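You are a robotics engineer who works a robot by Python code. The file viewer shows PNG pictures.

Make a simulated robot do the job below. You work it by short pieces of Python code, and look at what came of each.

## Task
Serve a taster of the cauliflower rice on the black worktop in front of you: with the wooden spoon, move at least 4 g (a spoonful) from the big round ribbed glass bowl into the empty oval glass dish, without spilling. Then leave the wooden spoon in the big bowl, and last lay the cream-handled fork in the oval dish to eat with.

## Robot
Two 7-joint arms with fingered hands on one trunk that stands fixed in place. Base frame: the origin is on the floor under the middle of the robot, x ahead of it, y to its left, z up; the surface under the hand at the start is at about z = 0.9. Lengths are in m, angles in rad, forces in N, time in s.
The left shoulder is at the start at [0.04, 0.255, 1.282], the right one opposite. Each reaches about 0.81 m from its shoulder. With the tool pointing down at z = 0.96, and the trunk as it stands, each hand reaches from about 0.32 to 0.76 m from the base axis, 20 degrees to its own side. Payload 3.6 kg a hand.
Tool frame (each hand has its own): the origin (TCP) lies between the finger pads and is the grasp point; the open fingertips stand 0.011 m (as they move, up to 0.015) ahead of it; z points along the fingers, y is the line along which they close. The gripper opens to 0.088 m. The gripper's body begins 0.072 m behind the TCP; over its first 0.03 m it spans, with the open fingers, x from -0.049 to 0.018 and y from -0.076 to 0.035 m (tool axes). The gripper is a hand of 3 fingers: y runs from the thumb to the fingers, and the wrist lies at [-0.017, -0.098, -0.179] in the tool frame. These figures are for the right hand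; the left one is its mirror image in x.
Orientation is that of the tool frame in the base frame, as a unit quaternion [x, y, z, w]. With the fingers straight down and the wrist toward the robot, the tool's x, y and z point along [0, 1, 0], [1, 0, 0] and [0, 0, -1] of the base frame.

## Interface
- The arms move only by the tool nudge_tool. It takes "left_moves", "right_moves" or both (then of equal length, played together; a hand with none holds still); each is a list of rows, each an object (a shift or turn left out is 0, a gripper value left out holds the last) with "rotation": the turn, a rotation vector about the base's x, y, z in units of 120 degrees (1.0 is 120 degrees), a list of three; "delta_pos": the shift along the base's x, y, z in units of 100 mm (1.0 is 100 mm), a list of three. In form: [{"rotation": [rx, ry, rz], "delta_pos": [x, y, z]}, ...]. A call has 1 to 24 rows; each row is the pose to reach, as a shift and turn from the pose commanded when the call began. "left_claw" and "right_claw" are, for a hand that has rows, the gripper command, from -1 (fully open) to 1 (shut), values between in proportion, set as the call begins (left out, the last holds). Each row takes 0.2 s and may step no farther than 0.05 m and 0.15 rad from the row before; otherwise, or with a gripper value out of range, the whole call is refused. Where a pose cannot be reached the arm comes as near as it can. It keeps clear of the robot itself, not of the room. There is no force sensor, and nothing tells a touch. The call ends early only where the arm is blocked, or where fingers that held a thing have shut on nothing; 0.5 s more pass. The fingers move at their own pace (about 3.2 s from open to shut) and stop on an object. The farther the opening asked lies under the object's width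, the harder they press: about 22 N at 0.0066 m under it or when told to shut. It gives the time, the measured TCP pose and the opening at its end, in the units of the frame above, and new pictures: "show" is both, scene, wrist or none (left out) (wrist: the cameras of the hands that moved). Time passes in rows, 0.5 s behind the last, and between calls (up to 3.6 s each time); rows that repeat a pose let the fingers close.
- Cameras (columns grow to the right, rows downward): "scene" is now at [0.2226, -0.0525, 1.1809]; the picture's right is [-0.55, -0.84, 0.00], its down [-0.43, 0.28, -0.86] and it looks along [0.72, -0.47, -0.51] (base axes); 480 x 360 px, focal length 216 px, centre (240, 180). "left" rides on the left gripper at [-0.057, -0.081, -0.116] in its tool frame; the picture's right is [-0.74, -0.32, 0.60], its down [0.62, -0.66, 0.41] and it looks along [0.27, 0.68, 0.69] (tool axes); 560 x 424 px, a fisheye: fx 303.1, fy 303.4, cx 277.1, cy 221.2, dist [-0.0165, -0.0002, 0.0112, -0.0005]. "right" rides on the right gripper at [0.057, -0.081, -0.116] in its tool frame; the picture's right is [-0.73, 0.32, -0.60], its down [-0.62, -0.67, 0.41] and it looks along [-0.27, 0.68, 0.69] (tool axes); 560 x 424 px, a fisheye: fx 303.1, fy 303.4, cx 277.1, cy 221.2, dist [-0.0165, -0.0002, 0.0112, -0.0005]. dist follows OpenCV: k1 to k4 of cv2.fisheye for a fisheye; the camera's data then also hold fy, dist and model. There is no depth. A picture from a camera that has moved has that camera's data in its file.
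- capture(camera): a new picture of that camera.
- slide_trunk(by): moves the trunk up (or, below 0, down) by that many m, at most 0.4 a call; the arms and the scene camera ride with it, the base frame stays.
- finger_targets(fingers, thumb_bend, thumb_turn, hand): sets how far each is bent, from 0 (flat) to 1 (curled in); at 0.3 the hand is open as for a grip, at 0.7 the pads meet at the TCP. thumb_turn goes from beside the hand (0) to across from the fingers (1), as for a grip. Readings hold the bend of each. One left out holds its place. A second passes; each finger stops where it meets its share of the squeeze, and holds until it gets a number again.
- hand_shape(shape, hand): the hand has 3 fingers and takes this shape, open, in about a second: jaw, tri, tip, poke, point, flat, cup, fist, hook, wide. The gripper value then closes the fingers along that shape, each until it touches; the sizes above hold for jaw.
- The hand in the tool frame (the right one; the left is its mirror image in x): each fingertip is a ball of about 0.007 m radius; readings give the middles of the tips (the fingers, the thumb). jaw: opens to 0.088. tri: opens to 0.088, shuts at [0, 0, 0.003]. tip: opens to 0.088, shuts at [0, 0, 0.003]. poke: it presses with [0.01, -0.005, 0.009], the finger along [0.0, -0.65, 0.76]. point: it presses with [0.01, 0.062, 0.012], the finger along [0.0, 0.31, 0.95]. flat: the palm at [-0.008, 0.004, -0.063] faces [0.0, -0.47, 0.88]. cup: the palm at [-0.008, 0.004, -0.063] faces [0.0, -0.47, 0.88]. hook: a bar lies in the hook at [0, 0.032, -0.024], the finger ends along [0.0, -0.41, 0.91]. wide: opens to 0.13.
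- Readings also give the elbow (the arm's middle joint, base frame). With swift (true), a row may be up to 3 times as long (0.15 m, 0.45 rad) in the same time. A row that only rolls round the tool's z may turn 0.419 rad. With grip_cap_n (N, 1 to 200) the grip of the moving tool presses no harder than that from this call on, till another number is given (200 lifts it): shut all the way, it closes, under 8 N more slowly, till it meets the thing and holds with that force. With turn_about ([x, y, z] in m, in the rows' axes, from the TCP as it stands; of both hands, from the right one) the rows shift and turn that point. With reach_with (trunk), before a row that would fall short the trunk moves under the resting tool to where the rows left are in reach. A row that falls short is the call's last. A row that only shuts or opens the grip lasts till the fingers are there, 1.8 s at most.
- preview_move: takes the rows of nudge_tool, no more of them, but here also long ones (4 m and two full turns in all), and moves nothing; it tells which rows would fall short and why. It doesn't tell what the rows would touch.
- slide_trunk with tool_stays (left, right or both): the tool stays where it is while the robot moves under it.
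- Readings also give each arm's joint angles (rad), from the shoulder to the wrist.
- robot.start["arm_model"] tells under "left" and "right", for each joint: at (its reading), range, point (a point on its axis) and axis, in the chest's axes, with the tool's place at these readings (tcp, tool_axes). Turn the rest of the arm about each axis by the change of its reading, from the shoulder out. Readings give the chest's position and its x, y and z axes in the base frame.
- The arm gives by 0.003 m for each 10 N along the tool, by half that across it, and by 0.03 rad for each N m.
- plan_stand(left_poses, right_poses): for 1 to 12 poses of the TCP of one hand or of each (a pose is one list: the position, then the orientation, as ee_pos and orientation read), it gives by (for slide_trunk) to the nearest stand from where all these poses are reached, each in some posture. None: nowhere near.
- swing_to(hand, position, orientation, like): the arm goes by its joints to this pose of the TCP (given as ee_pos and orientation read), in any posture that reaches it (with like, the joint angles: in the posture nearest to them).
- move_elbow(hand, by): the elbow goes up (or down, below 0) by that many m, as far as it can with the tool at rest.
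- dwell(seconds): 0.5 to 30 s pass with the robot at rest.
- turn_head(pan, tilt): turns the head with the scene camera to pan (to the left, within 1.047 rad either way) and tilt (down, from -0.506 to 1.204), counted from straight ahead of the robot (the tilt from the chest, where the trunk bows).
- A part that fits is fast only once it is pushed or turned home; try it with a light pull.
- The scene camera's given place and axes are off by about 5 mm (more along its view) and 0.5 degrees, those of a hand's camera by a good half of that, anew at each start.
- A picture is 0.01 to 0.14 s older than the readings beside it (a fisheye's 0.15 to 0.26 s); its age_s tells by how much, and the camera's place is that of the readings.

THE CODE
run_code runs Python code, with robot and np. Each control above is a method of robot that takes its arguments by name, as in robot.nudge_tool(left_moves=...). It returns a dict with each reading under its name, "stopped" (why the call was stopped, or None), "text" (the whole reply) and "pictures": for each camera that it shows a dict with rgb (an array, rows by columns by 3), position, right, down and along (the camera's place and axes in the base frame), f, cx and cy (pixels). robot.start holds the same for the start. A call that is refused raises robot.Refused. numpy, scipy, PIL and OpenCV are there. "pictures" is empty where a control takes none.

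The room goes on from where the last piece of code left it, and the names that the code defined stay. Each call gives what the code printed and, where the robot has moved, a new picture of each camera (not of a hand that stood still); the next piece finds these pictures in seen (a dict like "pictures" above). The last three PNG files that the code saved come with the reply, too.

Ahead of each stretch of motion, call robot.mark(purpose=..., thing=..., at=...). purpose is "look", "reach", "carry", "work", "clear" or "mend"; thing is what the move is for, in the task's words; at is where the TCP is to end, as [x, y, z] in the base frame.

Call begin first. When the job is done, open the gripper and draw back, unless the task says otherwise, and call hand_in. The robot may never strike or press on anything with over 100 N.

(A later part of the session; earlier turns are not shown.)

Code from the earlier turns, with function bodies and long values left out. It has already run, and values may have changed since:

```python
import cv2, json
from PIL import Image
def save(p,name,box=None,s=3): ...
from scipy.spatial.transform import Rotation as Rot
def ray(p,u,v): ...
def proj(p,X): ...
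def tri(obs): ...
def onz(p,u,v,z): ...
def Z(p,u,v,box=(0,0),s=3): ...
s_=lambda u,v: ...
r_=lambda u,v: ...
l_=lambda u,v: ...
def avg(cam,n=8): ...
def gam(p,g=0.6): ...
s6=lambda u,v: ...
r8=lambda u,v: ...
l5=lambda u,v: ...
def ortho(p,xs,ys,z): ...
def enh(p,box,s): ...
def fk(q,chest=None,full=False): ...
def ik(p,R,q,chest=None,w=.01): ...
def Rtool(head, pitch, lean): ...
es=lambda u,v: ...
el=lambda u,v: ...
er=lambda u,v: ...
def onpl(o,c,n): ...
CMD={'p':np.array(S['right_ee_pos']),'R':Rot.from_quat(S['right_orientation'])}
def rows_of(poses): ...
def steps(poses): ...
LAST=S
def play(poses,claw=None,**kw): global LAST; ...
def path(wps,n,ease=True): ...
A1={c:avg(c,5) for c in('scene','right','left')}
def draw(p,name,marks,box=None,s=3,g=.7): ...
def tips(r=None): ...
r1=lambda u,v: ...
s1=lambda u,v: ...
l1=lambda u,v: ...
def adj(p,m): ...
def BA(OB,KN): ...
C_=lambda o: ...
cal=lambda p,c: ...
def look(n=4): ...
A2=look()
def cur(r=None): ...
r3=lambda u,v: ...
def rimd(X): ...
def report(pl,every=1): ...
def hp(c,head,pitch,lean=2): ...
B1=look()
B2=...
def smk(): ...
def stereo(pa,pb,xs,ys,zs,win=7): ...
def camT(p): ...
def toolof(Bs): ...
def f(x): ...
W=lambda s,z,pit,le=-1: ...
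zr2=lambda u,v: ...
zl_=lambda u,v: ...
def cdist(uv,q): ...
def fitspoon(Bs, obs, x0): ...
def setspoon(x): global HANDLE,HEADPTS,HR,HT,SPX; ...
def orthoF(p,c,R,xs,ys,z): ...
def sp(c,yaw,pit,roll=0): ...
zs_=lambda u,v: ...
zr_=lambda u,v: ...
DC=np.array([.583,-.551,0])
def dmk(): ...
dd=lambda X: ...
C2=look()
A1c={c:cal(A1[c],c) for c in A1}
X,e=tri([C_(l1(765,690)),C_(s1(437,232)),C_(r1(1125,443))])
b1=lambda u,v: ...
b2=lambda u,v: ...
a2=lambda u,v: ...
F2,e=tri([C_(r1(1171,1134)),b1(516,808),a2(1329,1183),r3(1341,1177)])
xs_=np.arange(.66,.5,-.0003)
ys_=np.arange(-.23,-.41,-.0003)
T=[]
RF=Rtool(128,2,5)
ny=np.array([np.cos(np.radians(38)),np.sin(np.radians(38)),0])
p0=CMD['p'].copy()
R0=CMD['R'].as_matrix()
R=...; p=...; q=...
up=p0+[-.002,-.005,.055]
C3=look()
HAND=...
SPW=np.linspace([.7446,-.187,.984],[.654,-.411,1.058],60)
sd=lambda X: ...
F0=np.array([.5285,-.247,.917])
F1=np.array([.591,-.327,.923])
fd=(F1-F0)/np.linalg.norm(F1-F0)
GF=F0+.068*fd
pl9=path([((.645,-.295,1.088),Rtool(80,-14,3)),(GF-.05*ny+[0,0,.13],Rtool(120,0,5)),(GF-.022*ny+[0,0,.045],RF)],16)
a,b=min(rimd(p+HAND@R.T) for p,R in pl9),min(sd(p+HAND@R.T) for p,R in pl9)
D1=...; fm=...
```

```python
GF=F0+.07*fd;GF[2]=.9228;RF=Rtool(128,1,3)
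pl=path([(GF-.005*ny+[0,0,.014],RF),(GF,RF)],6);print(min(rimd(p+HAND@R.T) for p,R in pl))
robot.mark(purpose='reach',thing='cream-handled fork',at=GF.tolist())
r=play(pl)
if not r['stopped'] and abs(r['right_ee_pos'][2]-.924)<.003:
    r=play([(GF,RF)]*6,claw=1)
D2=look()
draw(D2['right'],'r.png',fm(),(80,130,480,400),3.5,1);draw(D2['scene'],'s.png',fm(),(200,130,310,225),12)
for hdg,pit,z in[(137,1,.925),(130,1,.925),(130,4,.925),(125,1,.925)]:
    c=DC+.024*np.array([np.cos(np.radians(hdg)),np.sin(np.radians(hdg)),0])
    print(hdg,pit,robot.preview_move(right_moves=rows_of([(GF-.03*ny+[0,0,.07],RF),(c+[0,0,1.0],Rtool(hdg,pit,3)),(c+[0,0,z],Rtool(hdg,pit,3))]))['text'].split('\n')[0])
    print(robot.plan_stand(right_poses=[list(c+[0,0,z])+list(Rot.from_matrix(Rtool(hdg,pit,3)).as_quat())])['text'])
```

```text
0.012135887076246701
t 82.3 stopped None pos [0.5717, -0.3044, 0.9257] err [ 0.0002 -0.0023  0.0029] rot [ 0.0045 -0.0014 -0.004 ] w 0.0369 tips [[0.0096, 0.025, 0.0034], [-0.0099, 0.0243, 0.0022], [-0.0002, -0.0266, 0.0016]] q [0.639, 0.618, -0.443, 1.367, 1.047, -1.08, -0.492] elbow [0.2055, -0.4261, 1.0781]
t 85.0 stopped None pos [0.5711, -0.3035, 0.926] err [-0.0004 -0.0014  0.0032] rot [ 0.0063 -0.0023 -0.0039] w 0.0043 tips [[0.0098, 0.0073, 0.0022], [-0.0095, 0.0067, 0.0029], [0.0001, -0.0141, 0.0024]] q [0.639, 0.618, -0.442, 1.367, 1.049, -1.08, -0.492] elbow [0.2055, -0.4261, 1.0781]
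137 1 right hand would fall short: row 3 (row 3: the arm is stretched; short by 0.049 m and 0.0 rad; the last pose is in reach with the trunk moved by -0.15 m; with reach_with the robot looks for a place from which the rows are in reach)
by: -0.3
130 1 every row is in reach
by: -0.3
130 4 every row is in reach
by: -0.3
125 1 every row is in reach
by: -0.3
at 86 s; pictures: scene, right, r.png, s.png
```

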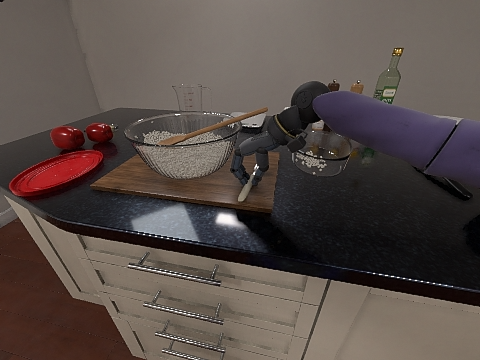

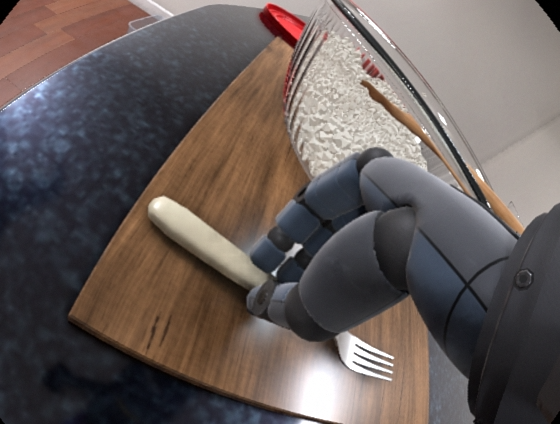

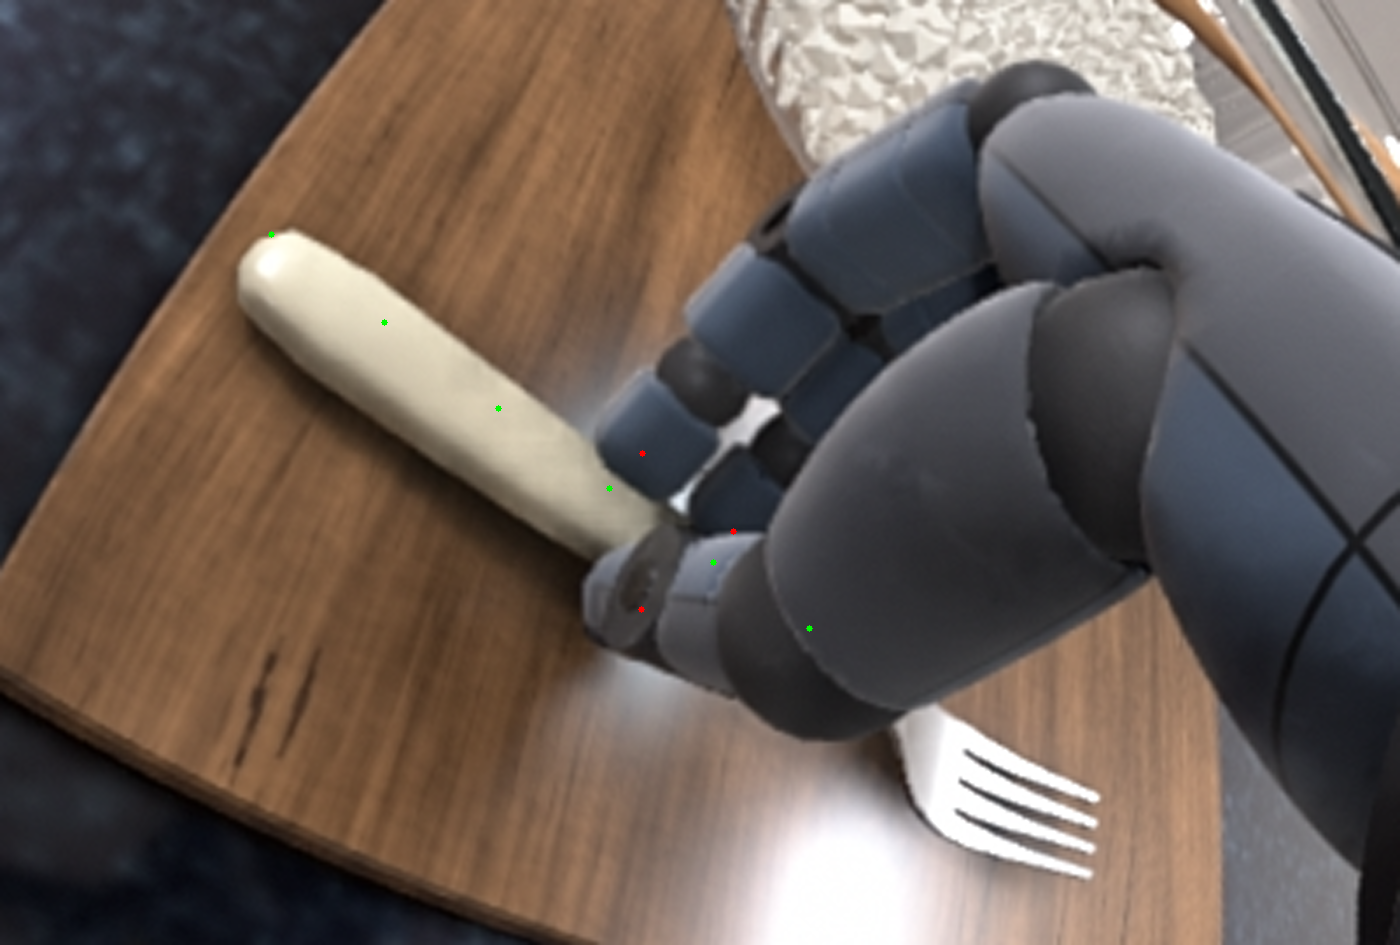

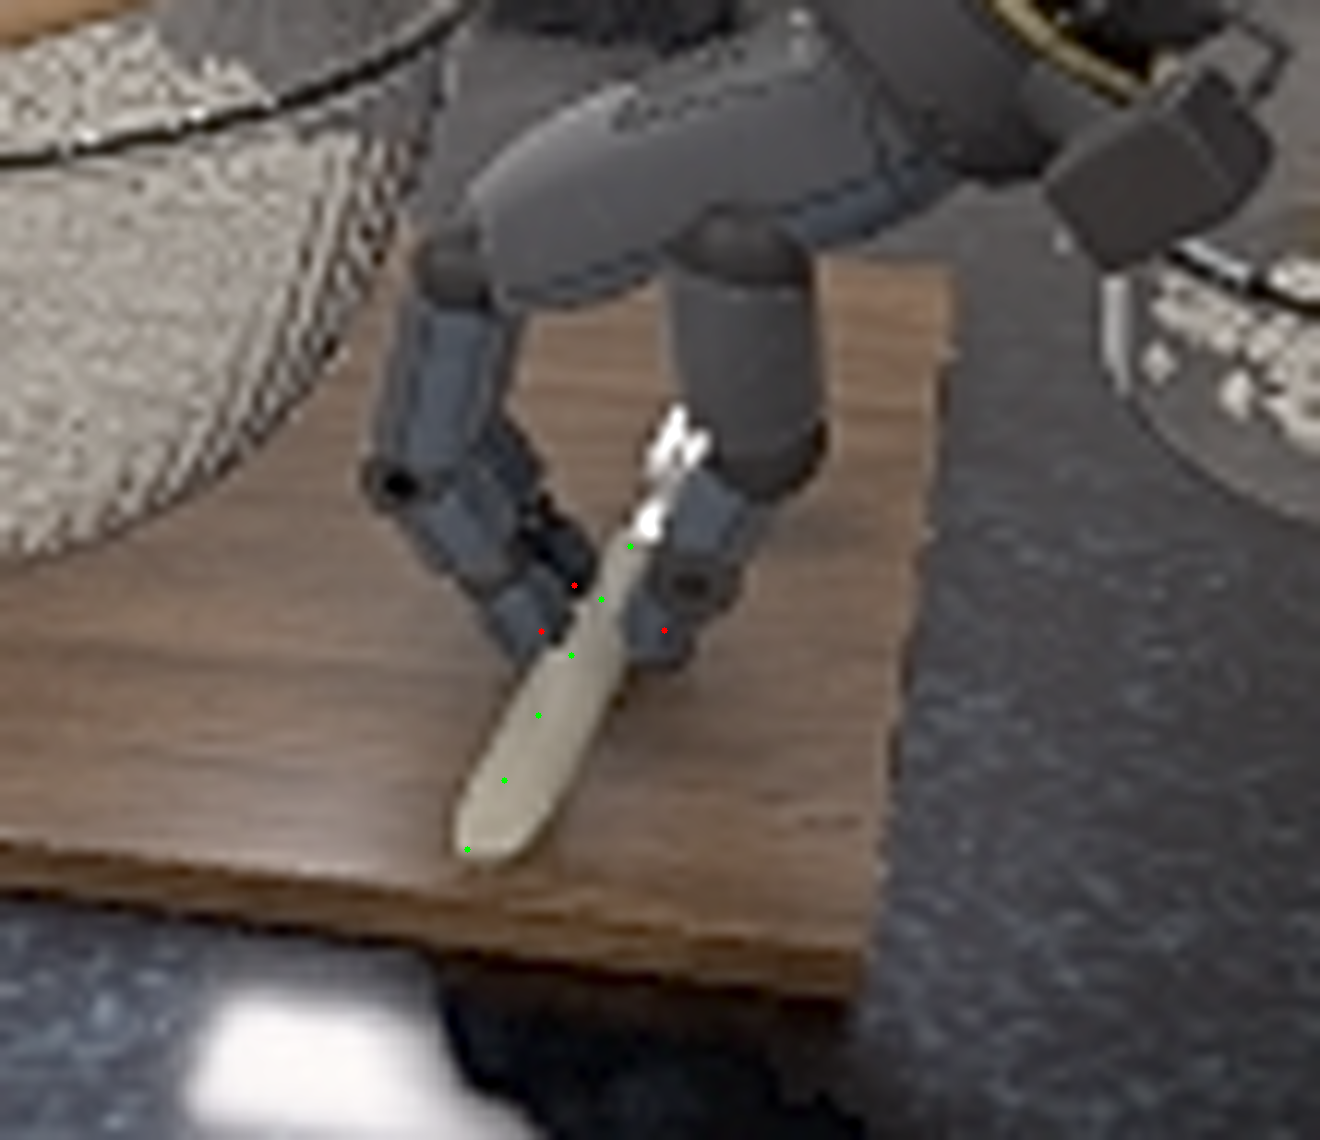

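```python
GF2=GF+[0,0,-.004]+.0005*ny
robot.mark(purpose='mend',thing='cream-handled fork',at=GF2.tolist())
r=play([(GF,RF),(GF,RF),((GF+GF2)/2,RF),(GF2,RF)],claw=.48)
r=play([(GF2,RF)]*4,claw=1)
D3=look()
draw(D3['right'],'r.png',fm(),(80,130,480,400),3.5,1);draw(D3['scene'],'s.png',fm(),(200,130,310,225),12)
```

```text
t 88.3 stopped None pos [0.5713, -0.3031, 0.9255] err [-0.0006 -0.0013  0.0067] rot [ 0.0009  0.0003 -0.0023] w 0.0247 tips [[0.0098, 0.0189, 0.004], [-0.0106, 0.0192, 0.0045], [-0.0007, -0.023, 0.0034]] q [0.641, 0.616, -0.443, 1.363, 1.044, -1.08, -0.492] elbow [0.2055, -0.4261, 1.0781]
t 90.3 stopped None pos [0.571, -0.3027, 0.9254] err [-0.0009 -0.0009  0.0066] rot [ 0.0018 -0.0023 -0.0023] w 0.0033 tips [[0.0102, 0.0067, 0.0028], [-0.0099, 0.006, 0.0023], [0.0007, -0.0158, 0.003]] q [0.641, 0.616, -0.443, 1.361, 1.045, -1.079, -0.494] elbow [0.2055, -0.4261, 1.0781]
at 91 s; pictures: scene, r.png, s.png
```

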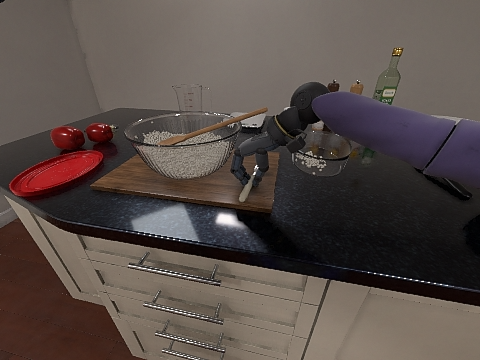

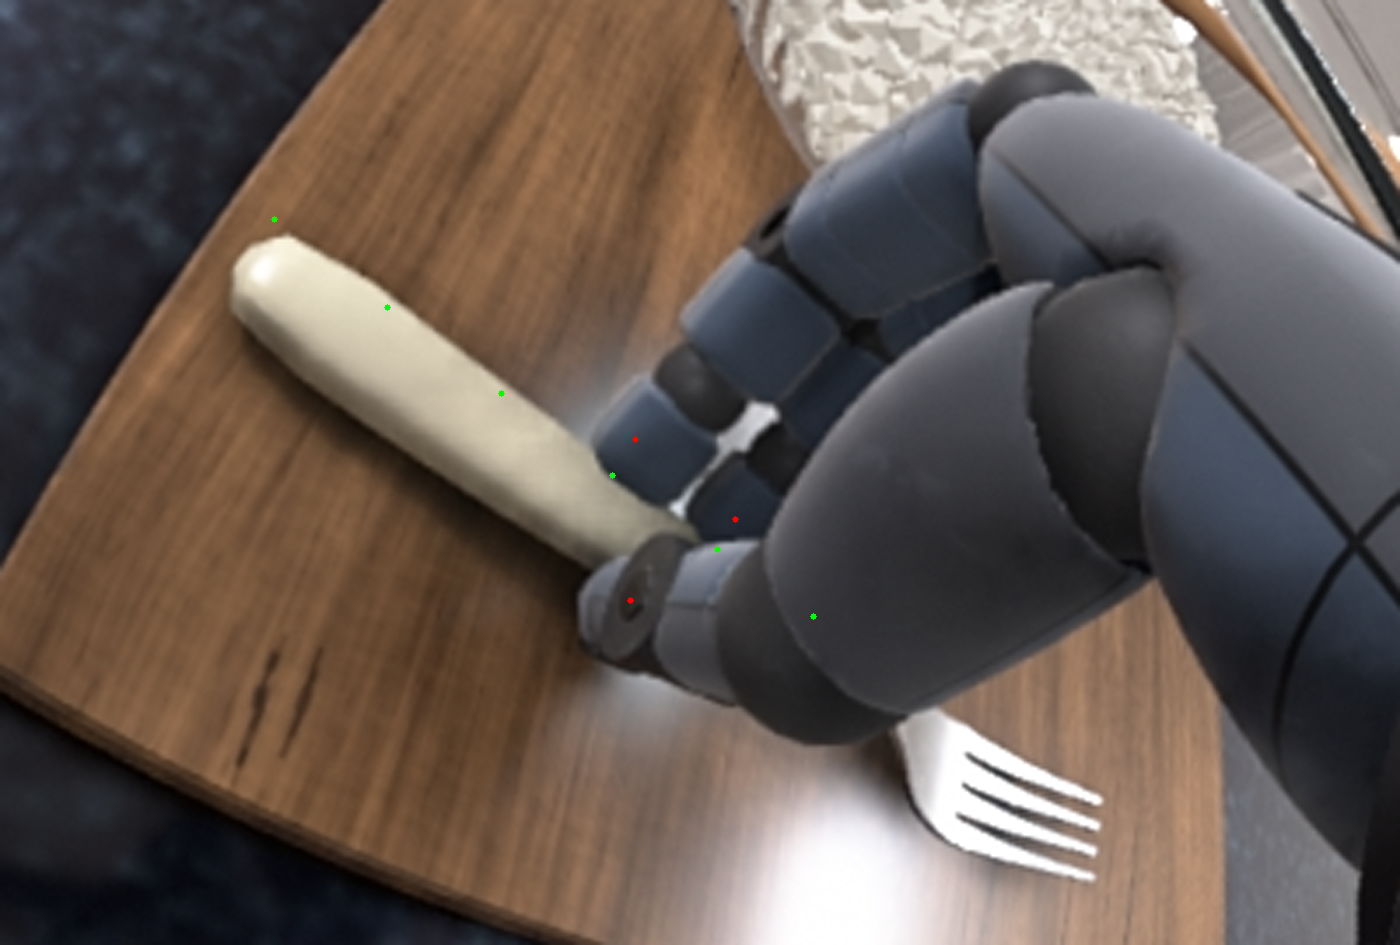

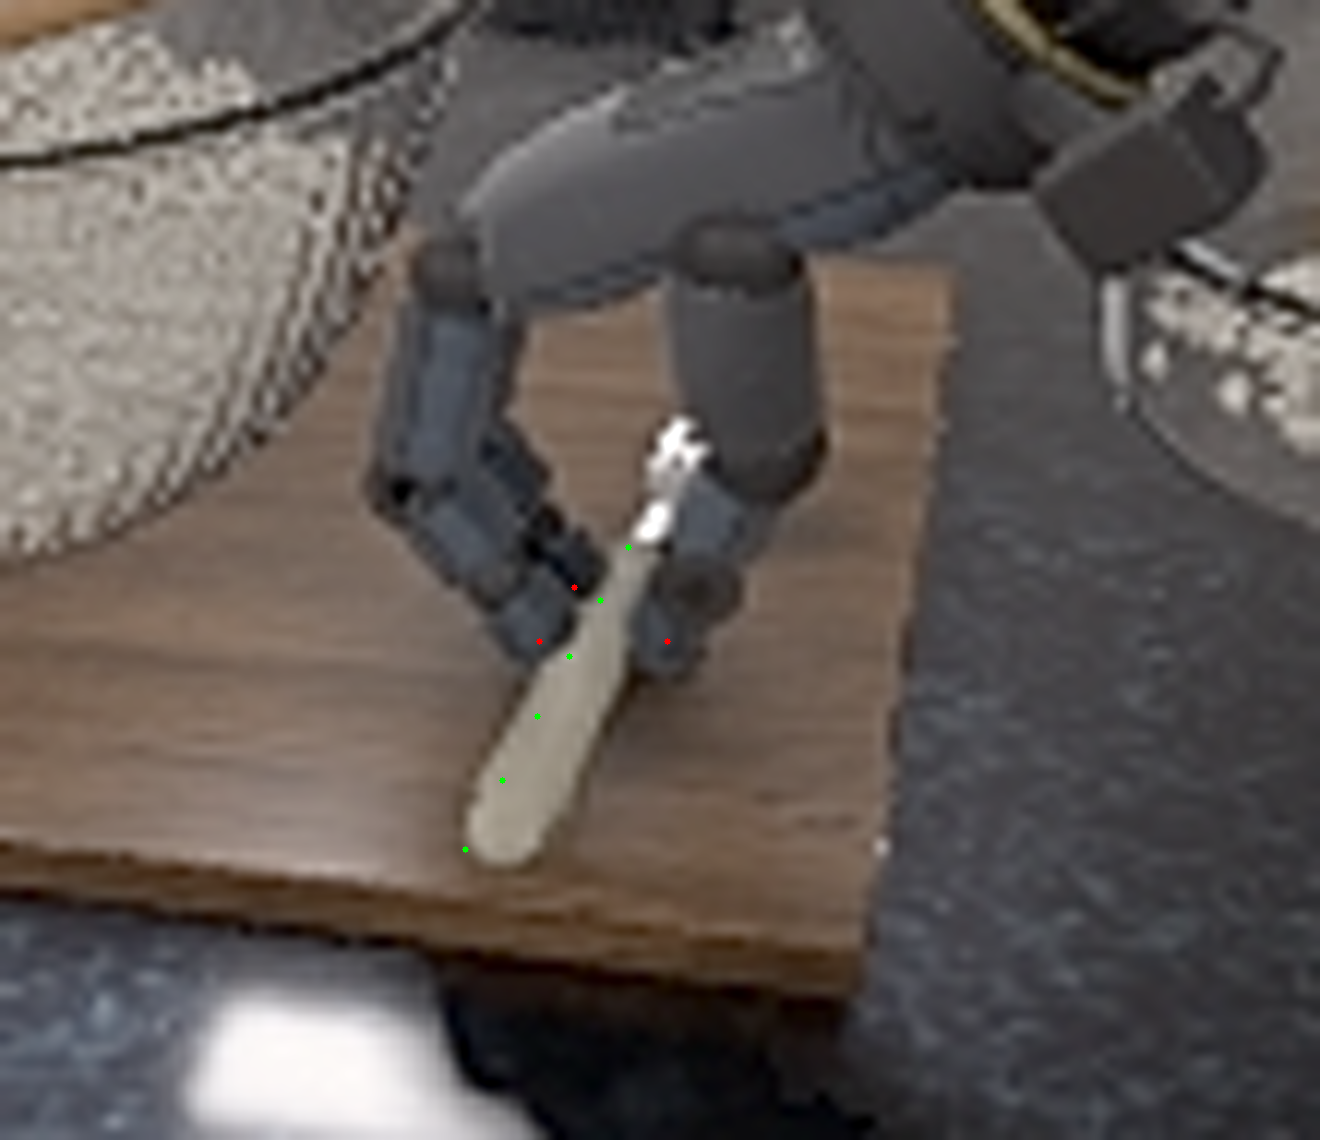

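```python
hdg=131;cF=DC+.024*np.array([np.cos(np.radians(hdg)),np.sin(np.radians(hdg)),0])
robot.mark(purpose='carry',thing='cream-handled fork',at=(cF+[0,0,.925]).tolist())
r=play([(GF+[0,0,.001],RF),(GF+[0,0,.005],RF),(GF-.002*ny+[0,0,.01],RF),(GF-.005*ny+[0,0,.015],RF)])
D4=look()
draw(D4['right'],'r.png',fm(),(80,130,480,400),3.5,1);draw(D4['scene'],'s.png',fm(),(200,130,310,225),12)
```

```text
t 91.8 stopped None pos [0.5672, -0.3047, 0.9396] err [-0.0004  0.0004  0.0018] rot [ 0.0045 -0.0014 -0.0022] w 0.0001 tips [[0.0096, 0.0002, 0.001], [-0.0104, -0.0002, 0.0007], [-0.0002, -0.0046, -0.0001]] q [0.637, 0.642, -0.433, 1.415, 1.052, -1.11, -0.461] elbow [0.2045, -0.4283, 1.0814]
at 92 s; pictures: scene, right, r.png, s.png
```

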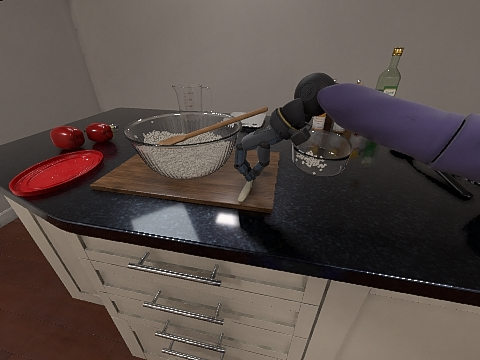

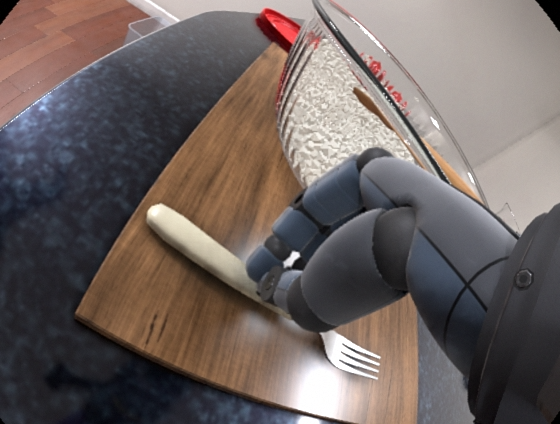

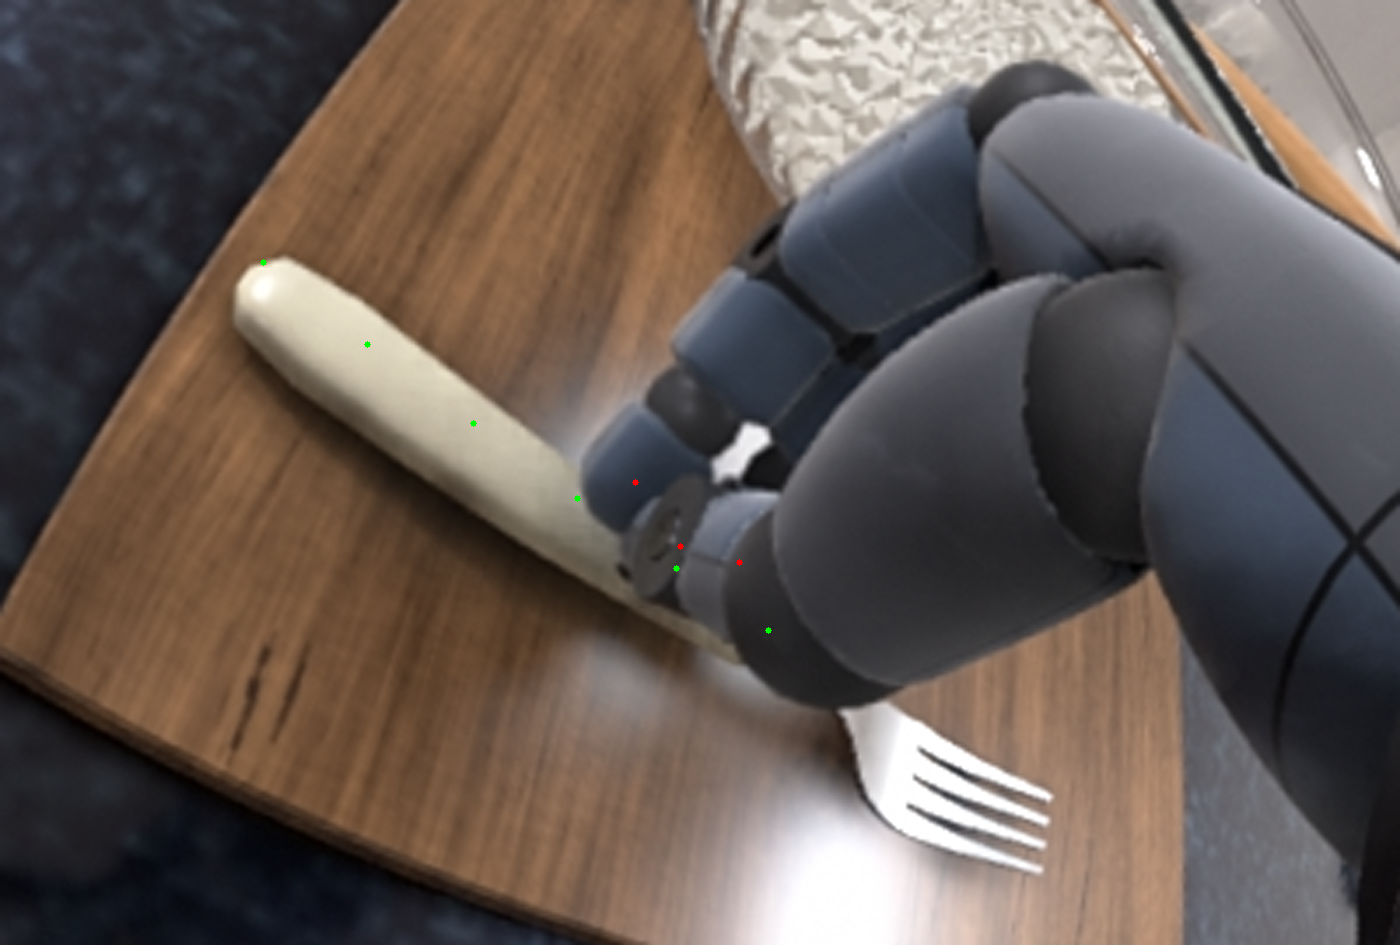

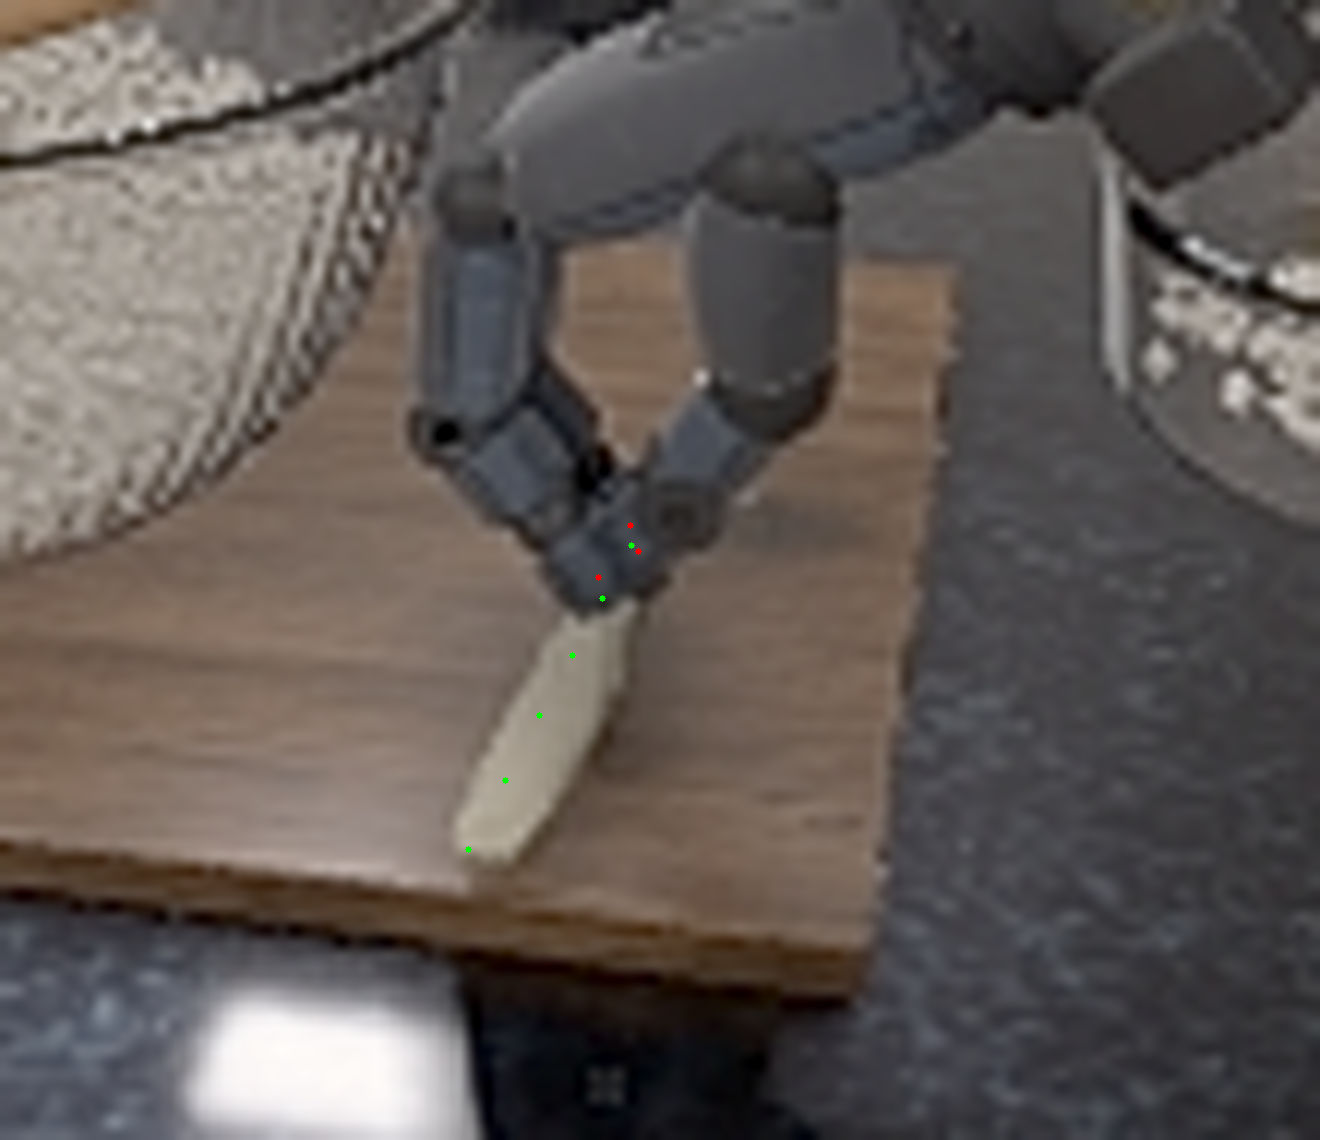

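```python
fh=np.array([fd[0],fd[1],0]);fh/=np.linalg.norm(fh);fn=np.array([-fh[1],fh[0],0]);RFk=np.c_[fn,fh,[0,0,1]];print(fn)
O=np.array([F0[0],F0[1],.914]);la=np.arange(.04,-.065,-.0002);lo=np.arange(-.02,.215,-.0002)
views={'B1':B1['right'],'D1':D1['right'],'B2':B2['right'],'A1':A1c['right'],'D4':D4['right']}
IM={k:orthoF(P,O,RFk,la,lo,0) for k,P in views.items()}
def wood(im):
    f=im.astype(np.float32);m=((f[...,0]>f[...,2]*1.25)&(f[...,0]>f[...,1]*1.15)).astype(np.uint8);m=cv2.erode(m,np.ones((15,15),np.uint8)).astype(np.float32)
    g=np.log(f.mean(2)+5);g=cv2.GaussianBlur(g,(0,0),3)-cv2.GaussianBlur(g*m,(0,0),15)/(cv2.GaussianBlur(m,(0,0),15)+1e-3);return g*m
ref=wood(IM['B1']);T=[]
for k,P in views.items():
    cc=cv2.matchTemplate(wood(IM[k]),ref[35:-35,35:-35],cv2.TM_CCORR_NORMED);_,mx,_,loc=cv2.minMaxLoc(cc);sh=(35-loc[1],35-loc[0])
    im=np.roll(IM[k],sh,(0,1));cam=RFk.T@(P['position']-O);print(k,'cam',cam,'shift mm',np.array(sh)*.2,round(mx,2))
    im=im[30:330].copy();im[20::25,::5]=(0,255,0);im[::5,::50]=(0,255,0);T.append(im)
Image.fromarray(np.vstack(T)).save('e.png')
```

```text
[0.788  0.6156 0.    ]
Traceback (most recent call last):
  File "code40", line 5, in <module>
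    IM={k:orthoF(P,O,RFk,la,lo,0) for k,P in views.items()}
          ~~~~~~^^^^^^^^^^^^^^^^^
  File "code23", line 5, in orthoF
    return cv2.remap(p['rgb'],uv[:,0].reshape(X.shape),uv[:,1].reshape(X.shape),cv2.INTER_CUBIC)
           ~~~~~~~~~^^^^^^^^^^^^^^^^^^^^^^^^^^^^^^^^^^^^^^^^^^^^^^^^^^^^^^^^^^^^^^^^^^^^^^^^^^^^
cv2.error: OpenCV(4.12.0) /io/opencv/modules/imgproc/src/imgwarp.cpp:1703: error: (-215:Assertion failed) !_map1.empty() in function 'remap'
at 92 s; pictures: none, as the robot has not moved
```

```python
lo=np.arange(-.02,.215,.0002)
IM={k:orthoF(P,O,RFk,la,lo,0) for k,P in views.items()}
def wood(im):
    f=im.astype(np.float32);m=((f[...,0]>f[...,2]*1.25)&(f[...,0]>f[...,1]*1.15)).astype(np.uint8);m=cv2.erode(m,np.ones((15,15),np.uint8)).astype(np.float32)
    g=np.log(f.mean(2)+5);g=cv2.GaussianBlur(g,(0,0),3)-cv2.GaussianBlur(g*m,(0,0),15)/(cv2.GaussianBlur(m,(0,0),15)+1e-3);return g*m
ref=wood(IM['B1']);T=[];SH={}
for k,P in views.items():
    cc=cv2.matchTemplate(wood(IM[k]),ref[35:-35,35:-35],cv2.TM_CCORR_NORMED);_,mx,_,loc=cv2.minMaxLoc(cc);sh=(35-loc[1],35-loc[0]);SH[k]=sh
    im=np.roll(IM[k],sh,(0,1));cam=RFk.T@(P['position']-O);print(k,'cam',cam,'shift mm',np.array(sh)*.2,round(mx,2))
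    im=im[50:330].copy();im[::25,::5]=(0,255,0);im[::5,::50]=(0,255,0);T.append(im)
Image.fromarray(np.vstack(T)).save('e.png')
```

```text
B1 cam [ 0.028  -0.0244  0.2764] shift mm [0. 0.] 1.0
D1 cam [-0.1149  0.0064  0.165 ] shift mm [2.4 2. ] 0.34
B2 cam [0.0848 0.0401 0.2693] shift mm [ 0.2 -1. ] 0.52
A1 cam [-0.0205 -0.1534  0.1838] shift mm [-0.6  1.8] 0.27
D4 cam [-0.0925  0.0102  0.134 ] shift mm [-0.8  1.8] 0.43
at 92 s; pictures: e.png
```

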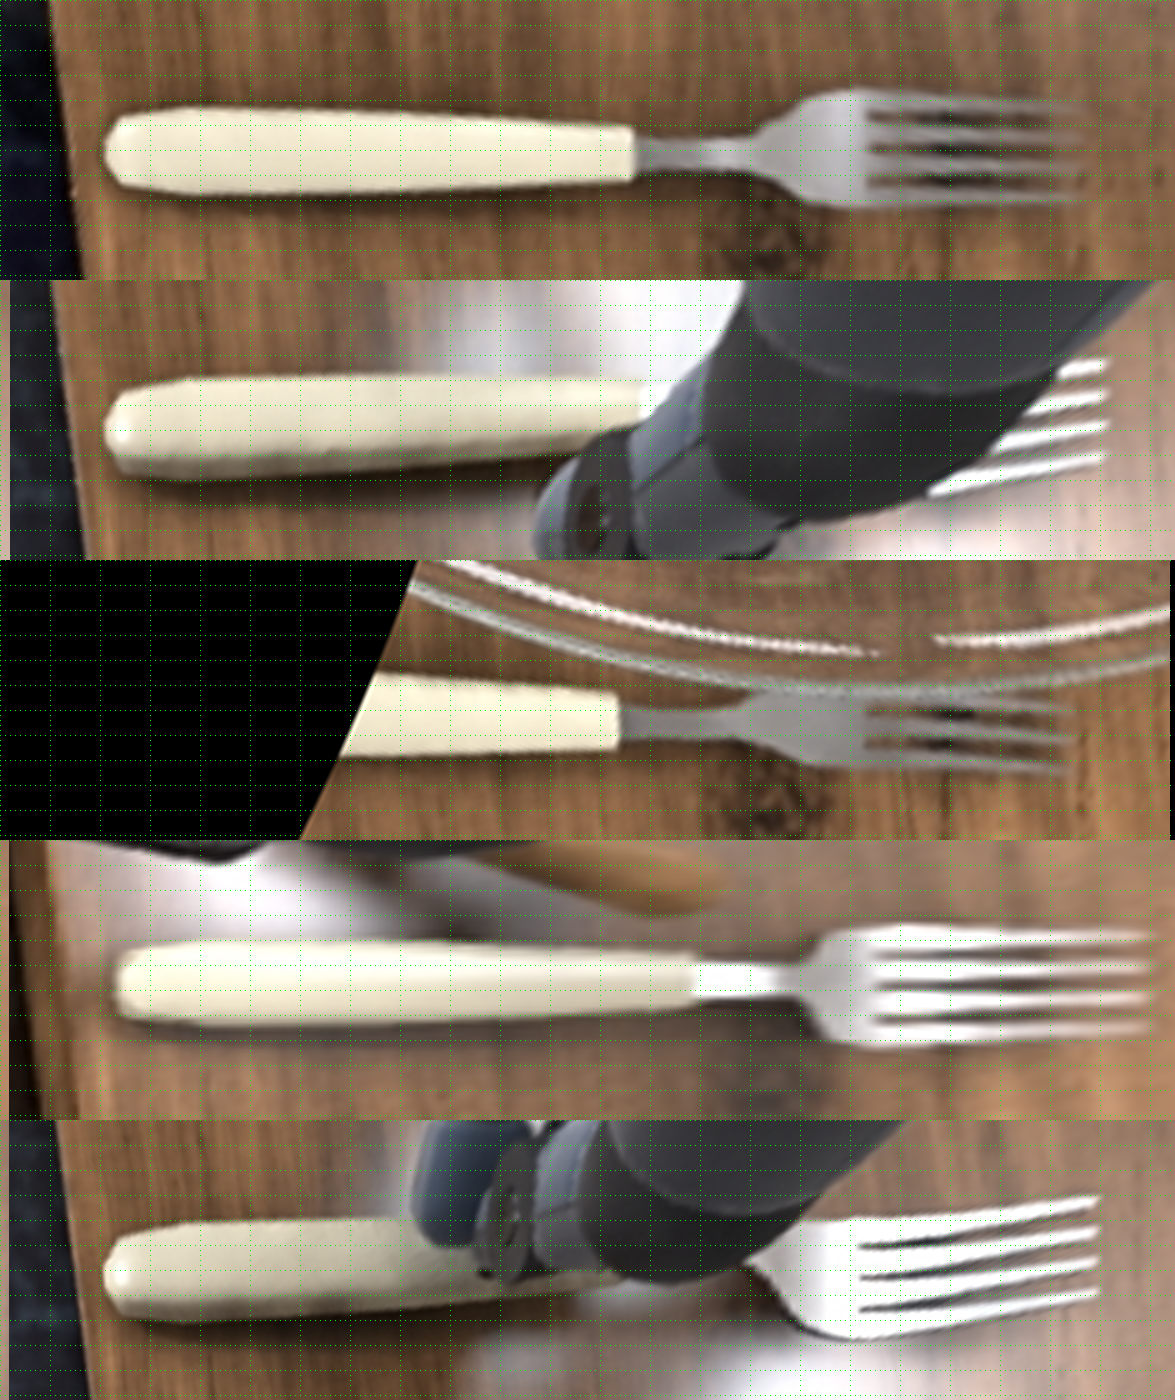

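```python
T=[]
for Bs in(D1,D3):
    p,R=toolof(Bs);Rr=np.c_[R[:,2],R[:,1],R[:,0]]
    zz=np.arange(-.12,.025,.00015);yy=np.arange(.065,-.05,-.00015)
    P=dict(Bs['scene']);P['rgb']=gam(P,.55)
    im=orthoF(P,p,Rr,zz,yy,.01).copy()
    for z in np.arange(-.12,.025,.01): im[int(round((z+.12)/.00015)),::(2 if abs(z)<1e-6 else 6)]=(0,255,0)
    for y in np.arange(-.04,.065,.01): im[::(2 if abs(y)<1e-6 else 6),int(round((.065-y)/.00015))]=(0,255,0)
    T.append(im);print(R.T@(P['position']-p))
Image.fromarray(np.hstack(T)).save('e.png')
draw(D3['left'],'l.png',fm(),(480,90,560,210),10)
```

```text
[ 0.3983 -0.0775 -0.2246]
[ 0.405  -0.1058 -0.2651]
at 92 s; pictures: e.png, l.png
```

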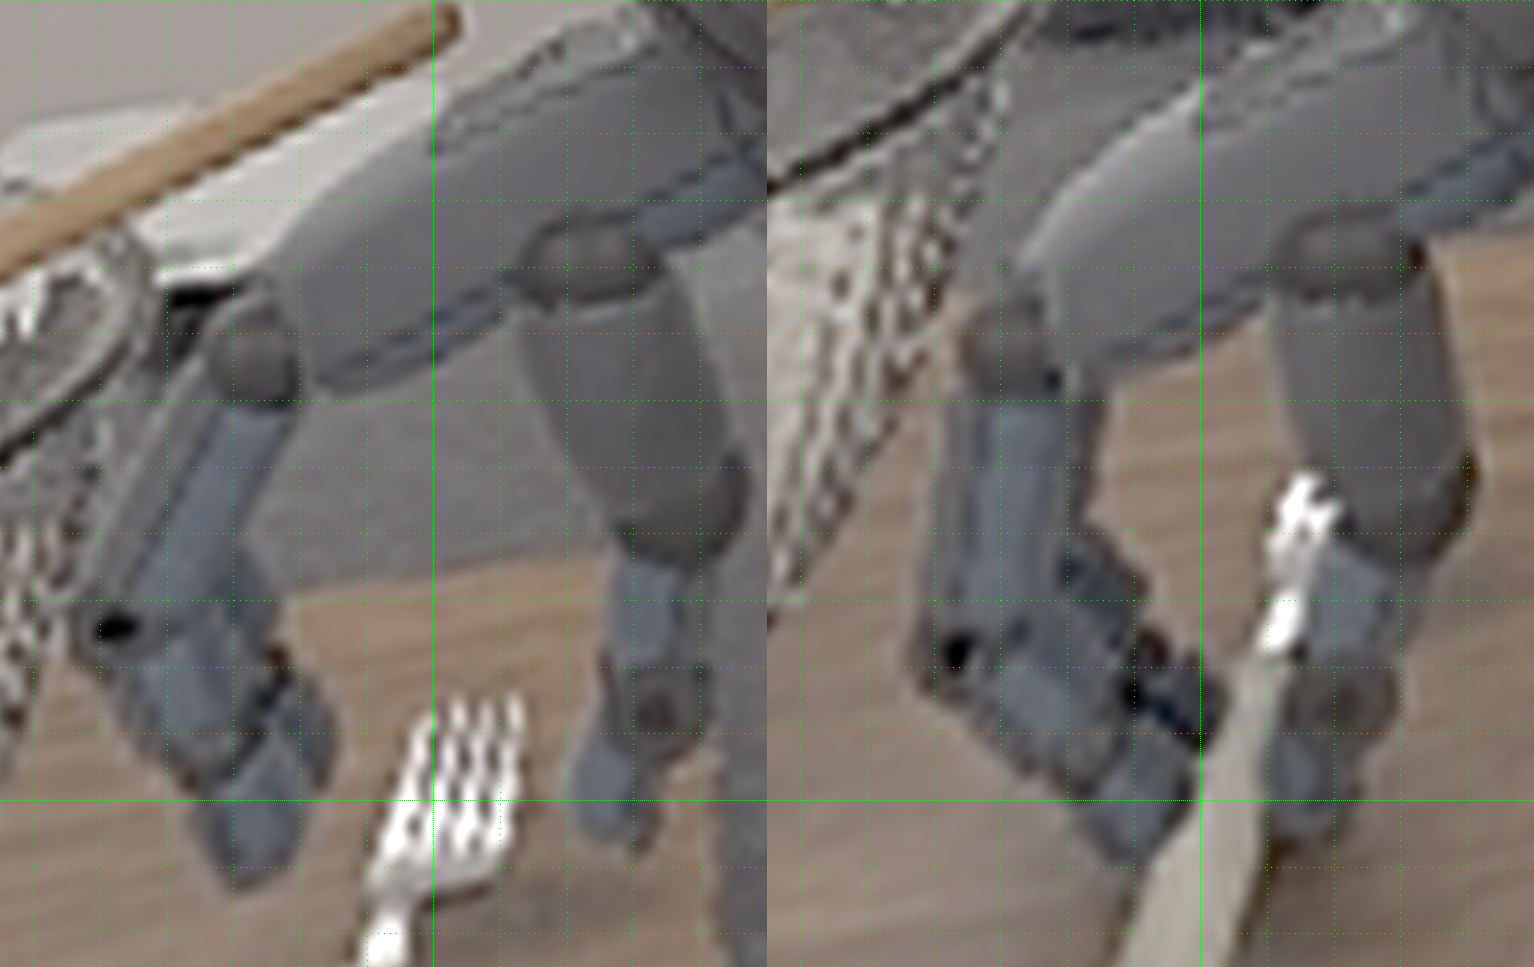

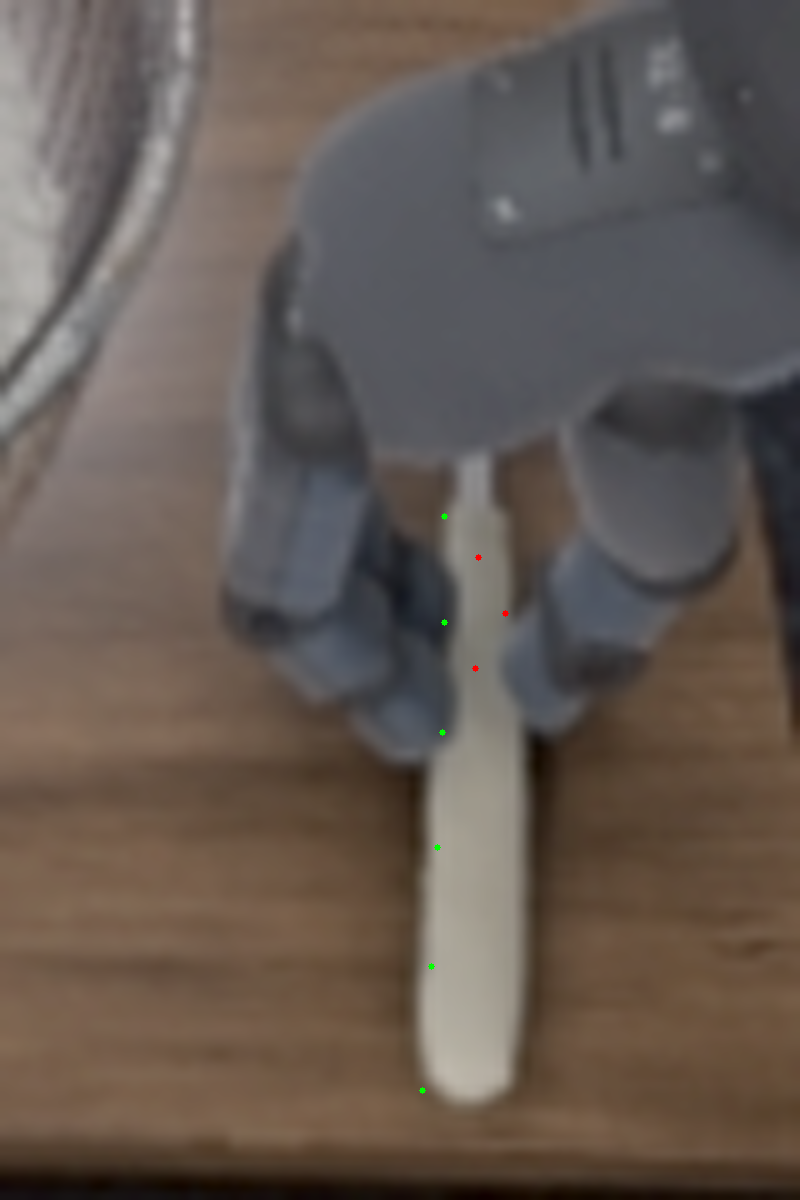

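```python
GF3=O+.086*fh-.0055*fn;GF3[2]=.923;RF3=Rtool(128,.5,-2)
robot.mark(purpose='mend',thing='cream-handled fork',at=GF3.tolist())
r=robot.finger_targets(fingers=.56,thumb_bend=.57,hand='right');LAST=r
print(r['right_fingertips'],r['right_bend'],r['right_width'],r['right_shape'],r['stopped'])
print(rimd(GF3+HAND@RF3.T),sd(GF3+HAND@RF3.T))
D5=look(3)
draw(D5['scene'],'s.png',fm(),(200,130,310,225),12);draw(D5['left'],'l.png',fm(),(480,90,560,210),10)
```

```text
[[0.0101, 0.0222, 0.0025], [-0.0099, 0.0209, 0.003], [-0.0031, -0.0239, 0.0018]] [0.57, 0.59, 1.0] 0.0325 fingers None
0.018615999172447974 0.050509645291928154
at 93 s; pictures: scene, right, s.png, l.png
```

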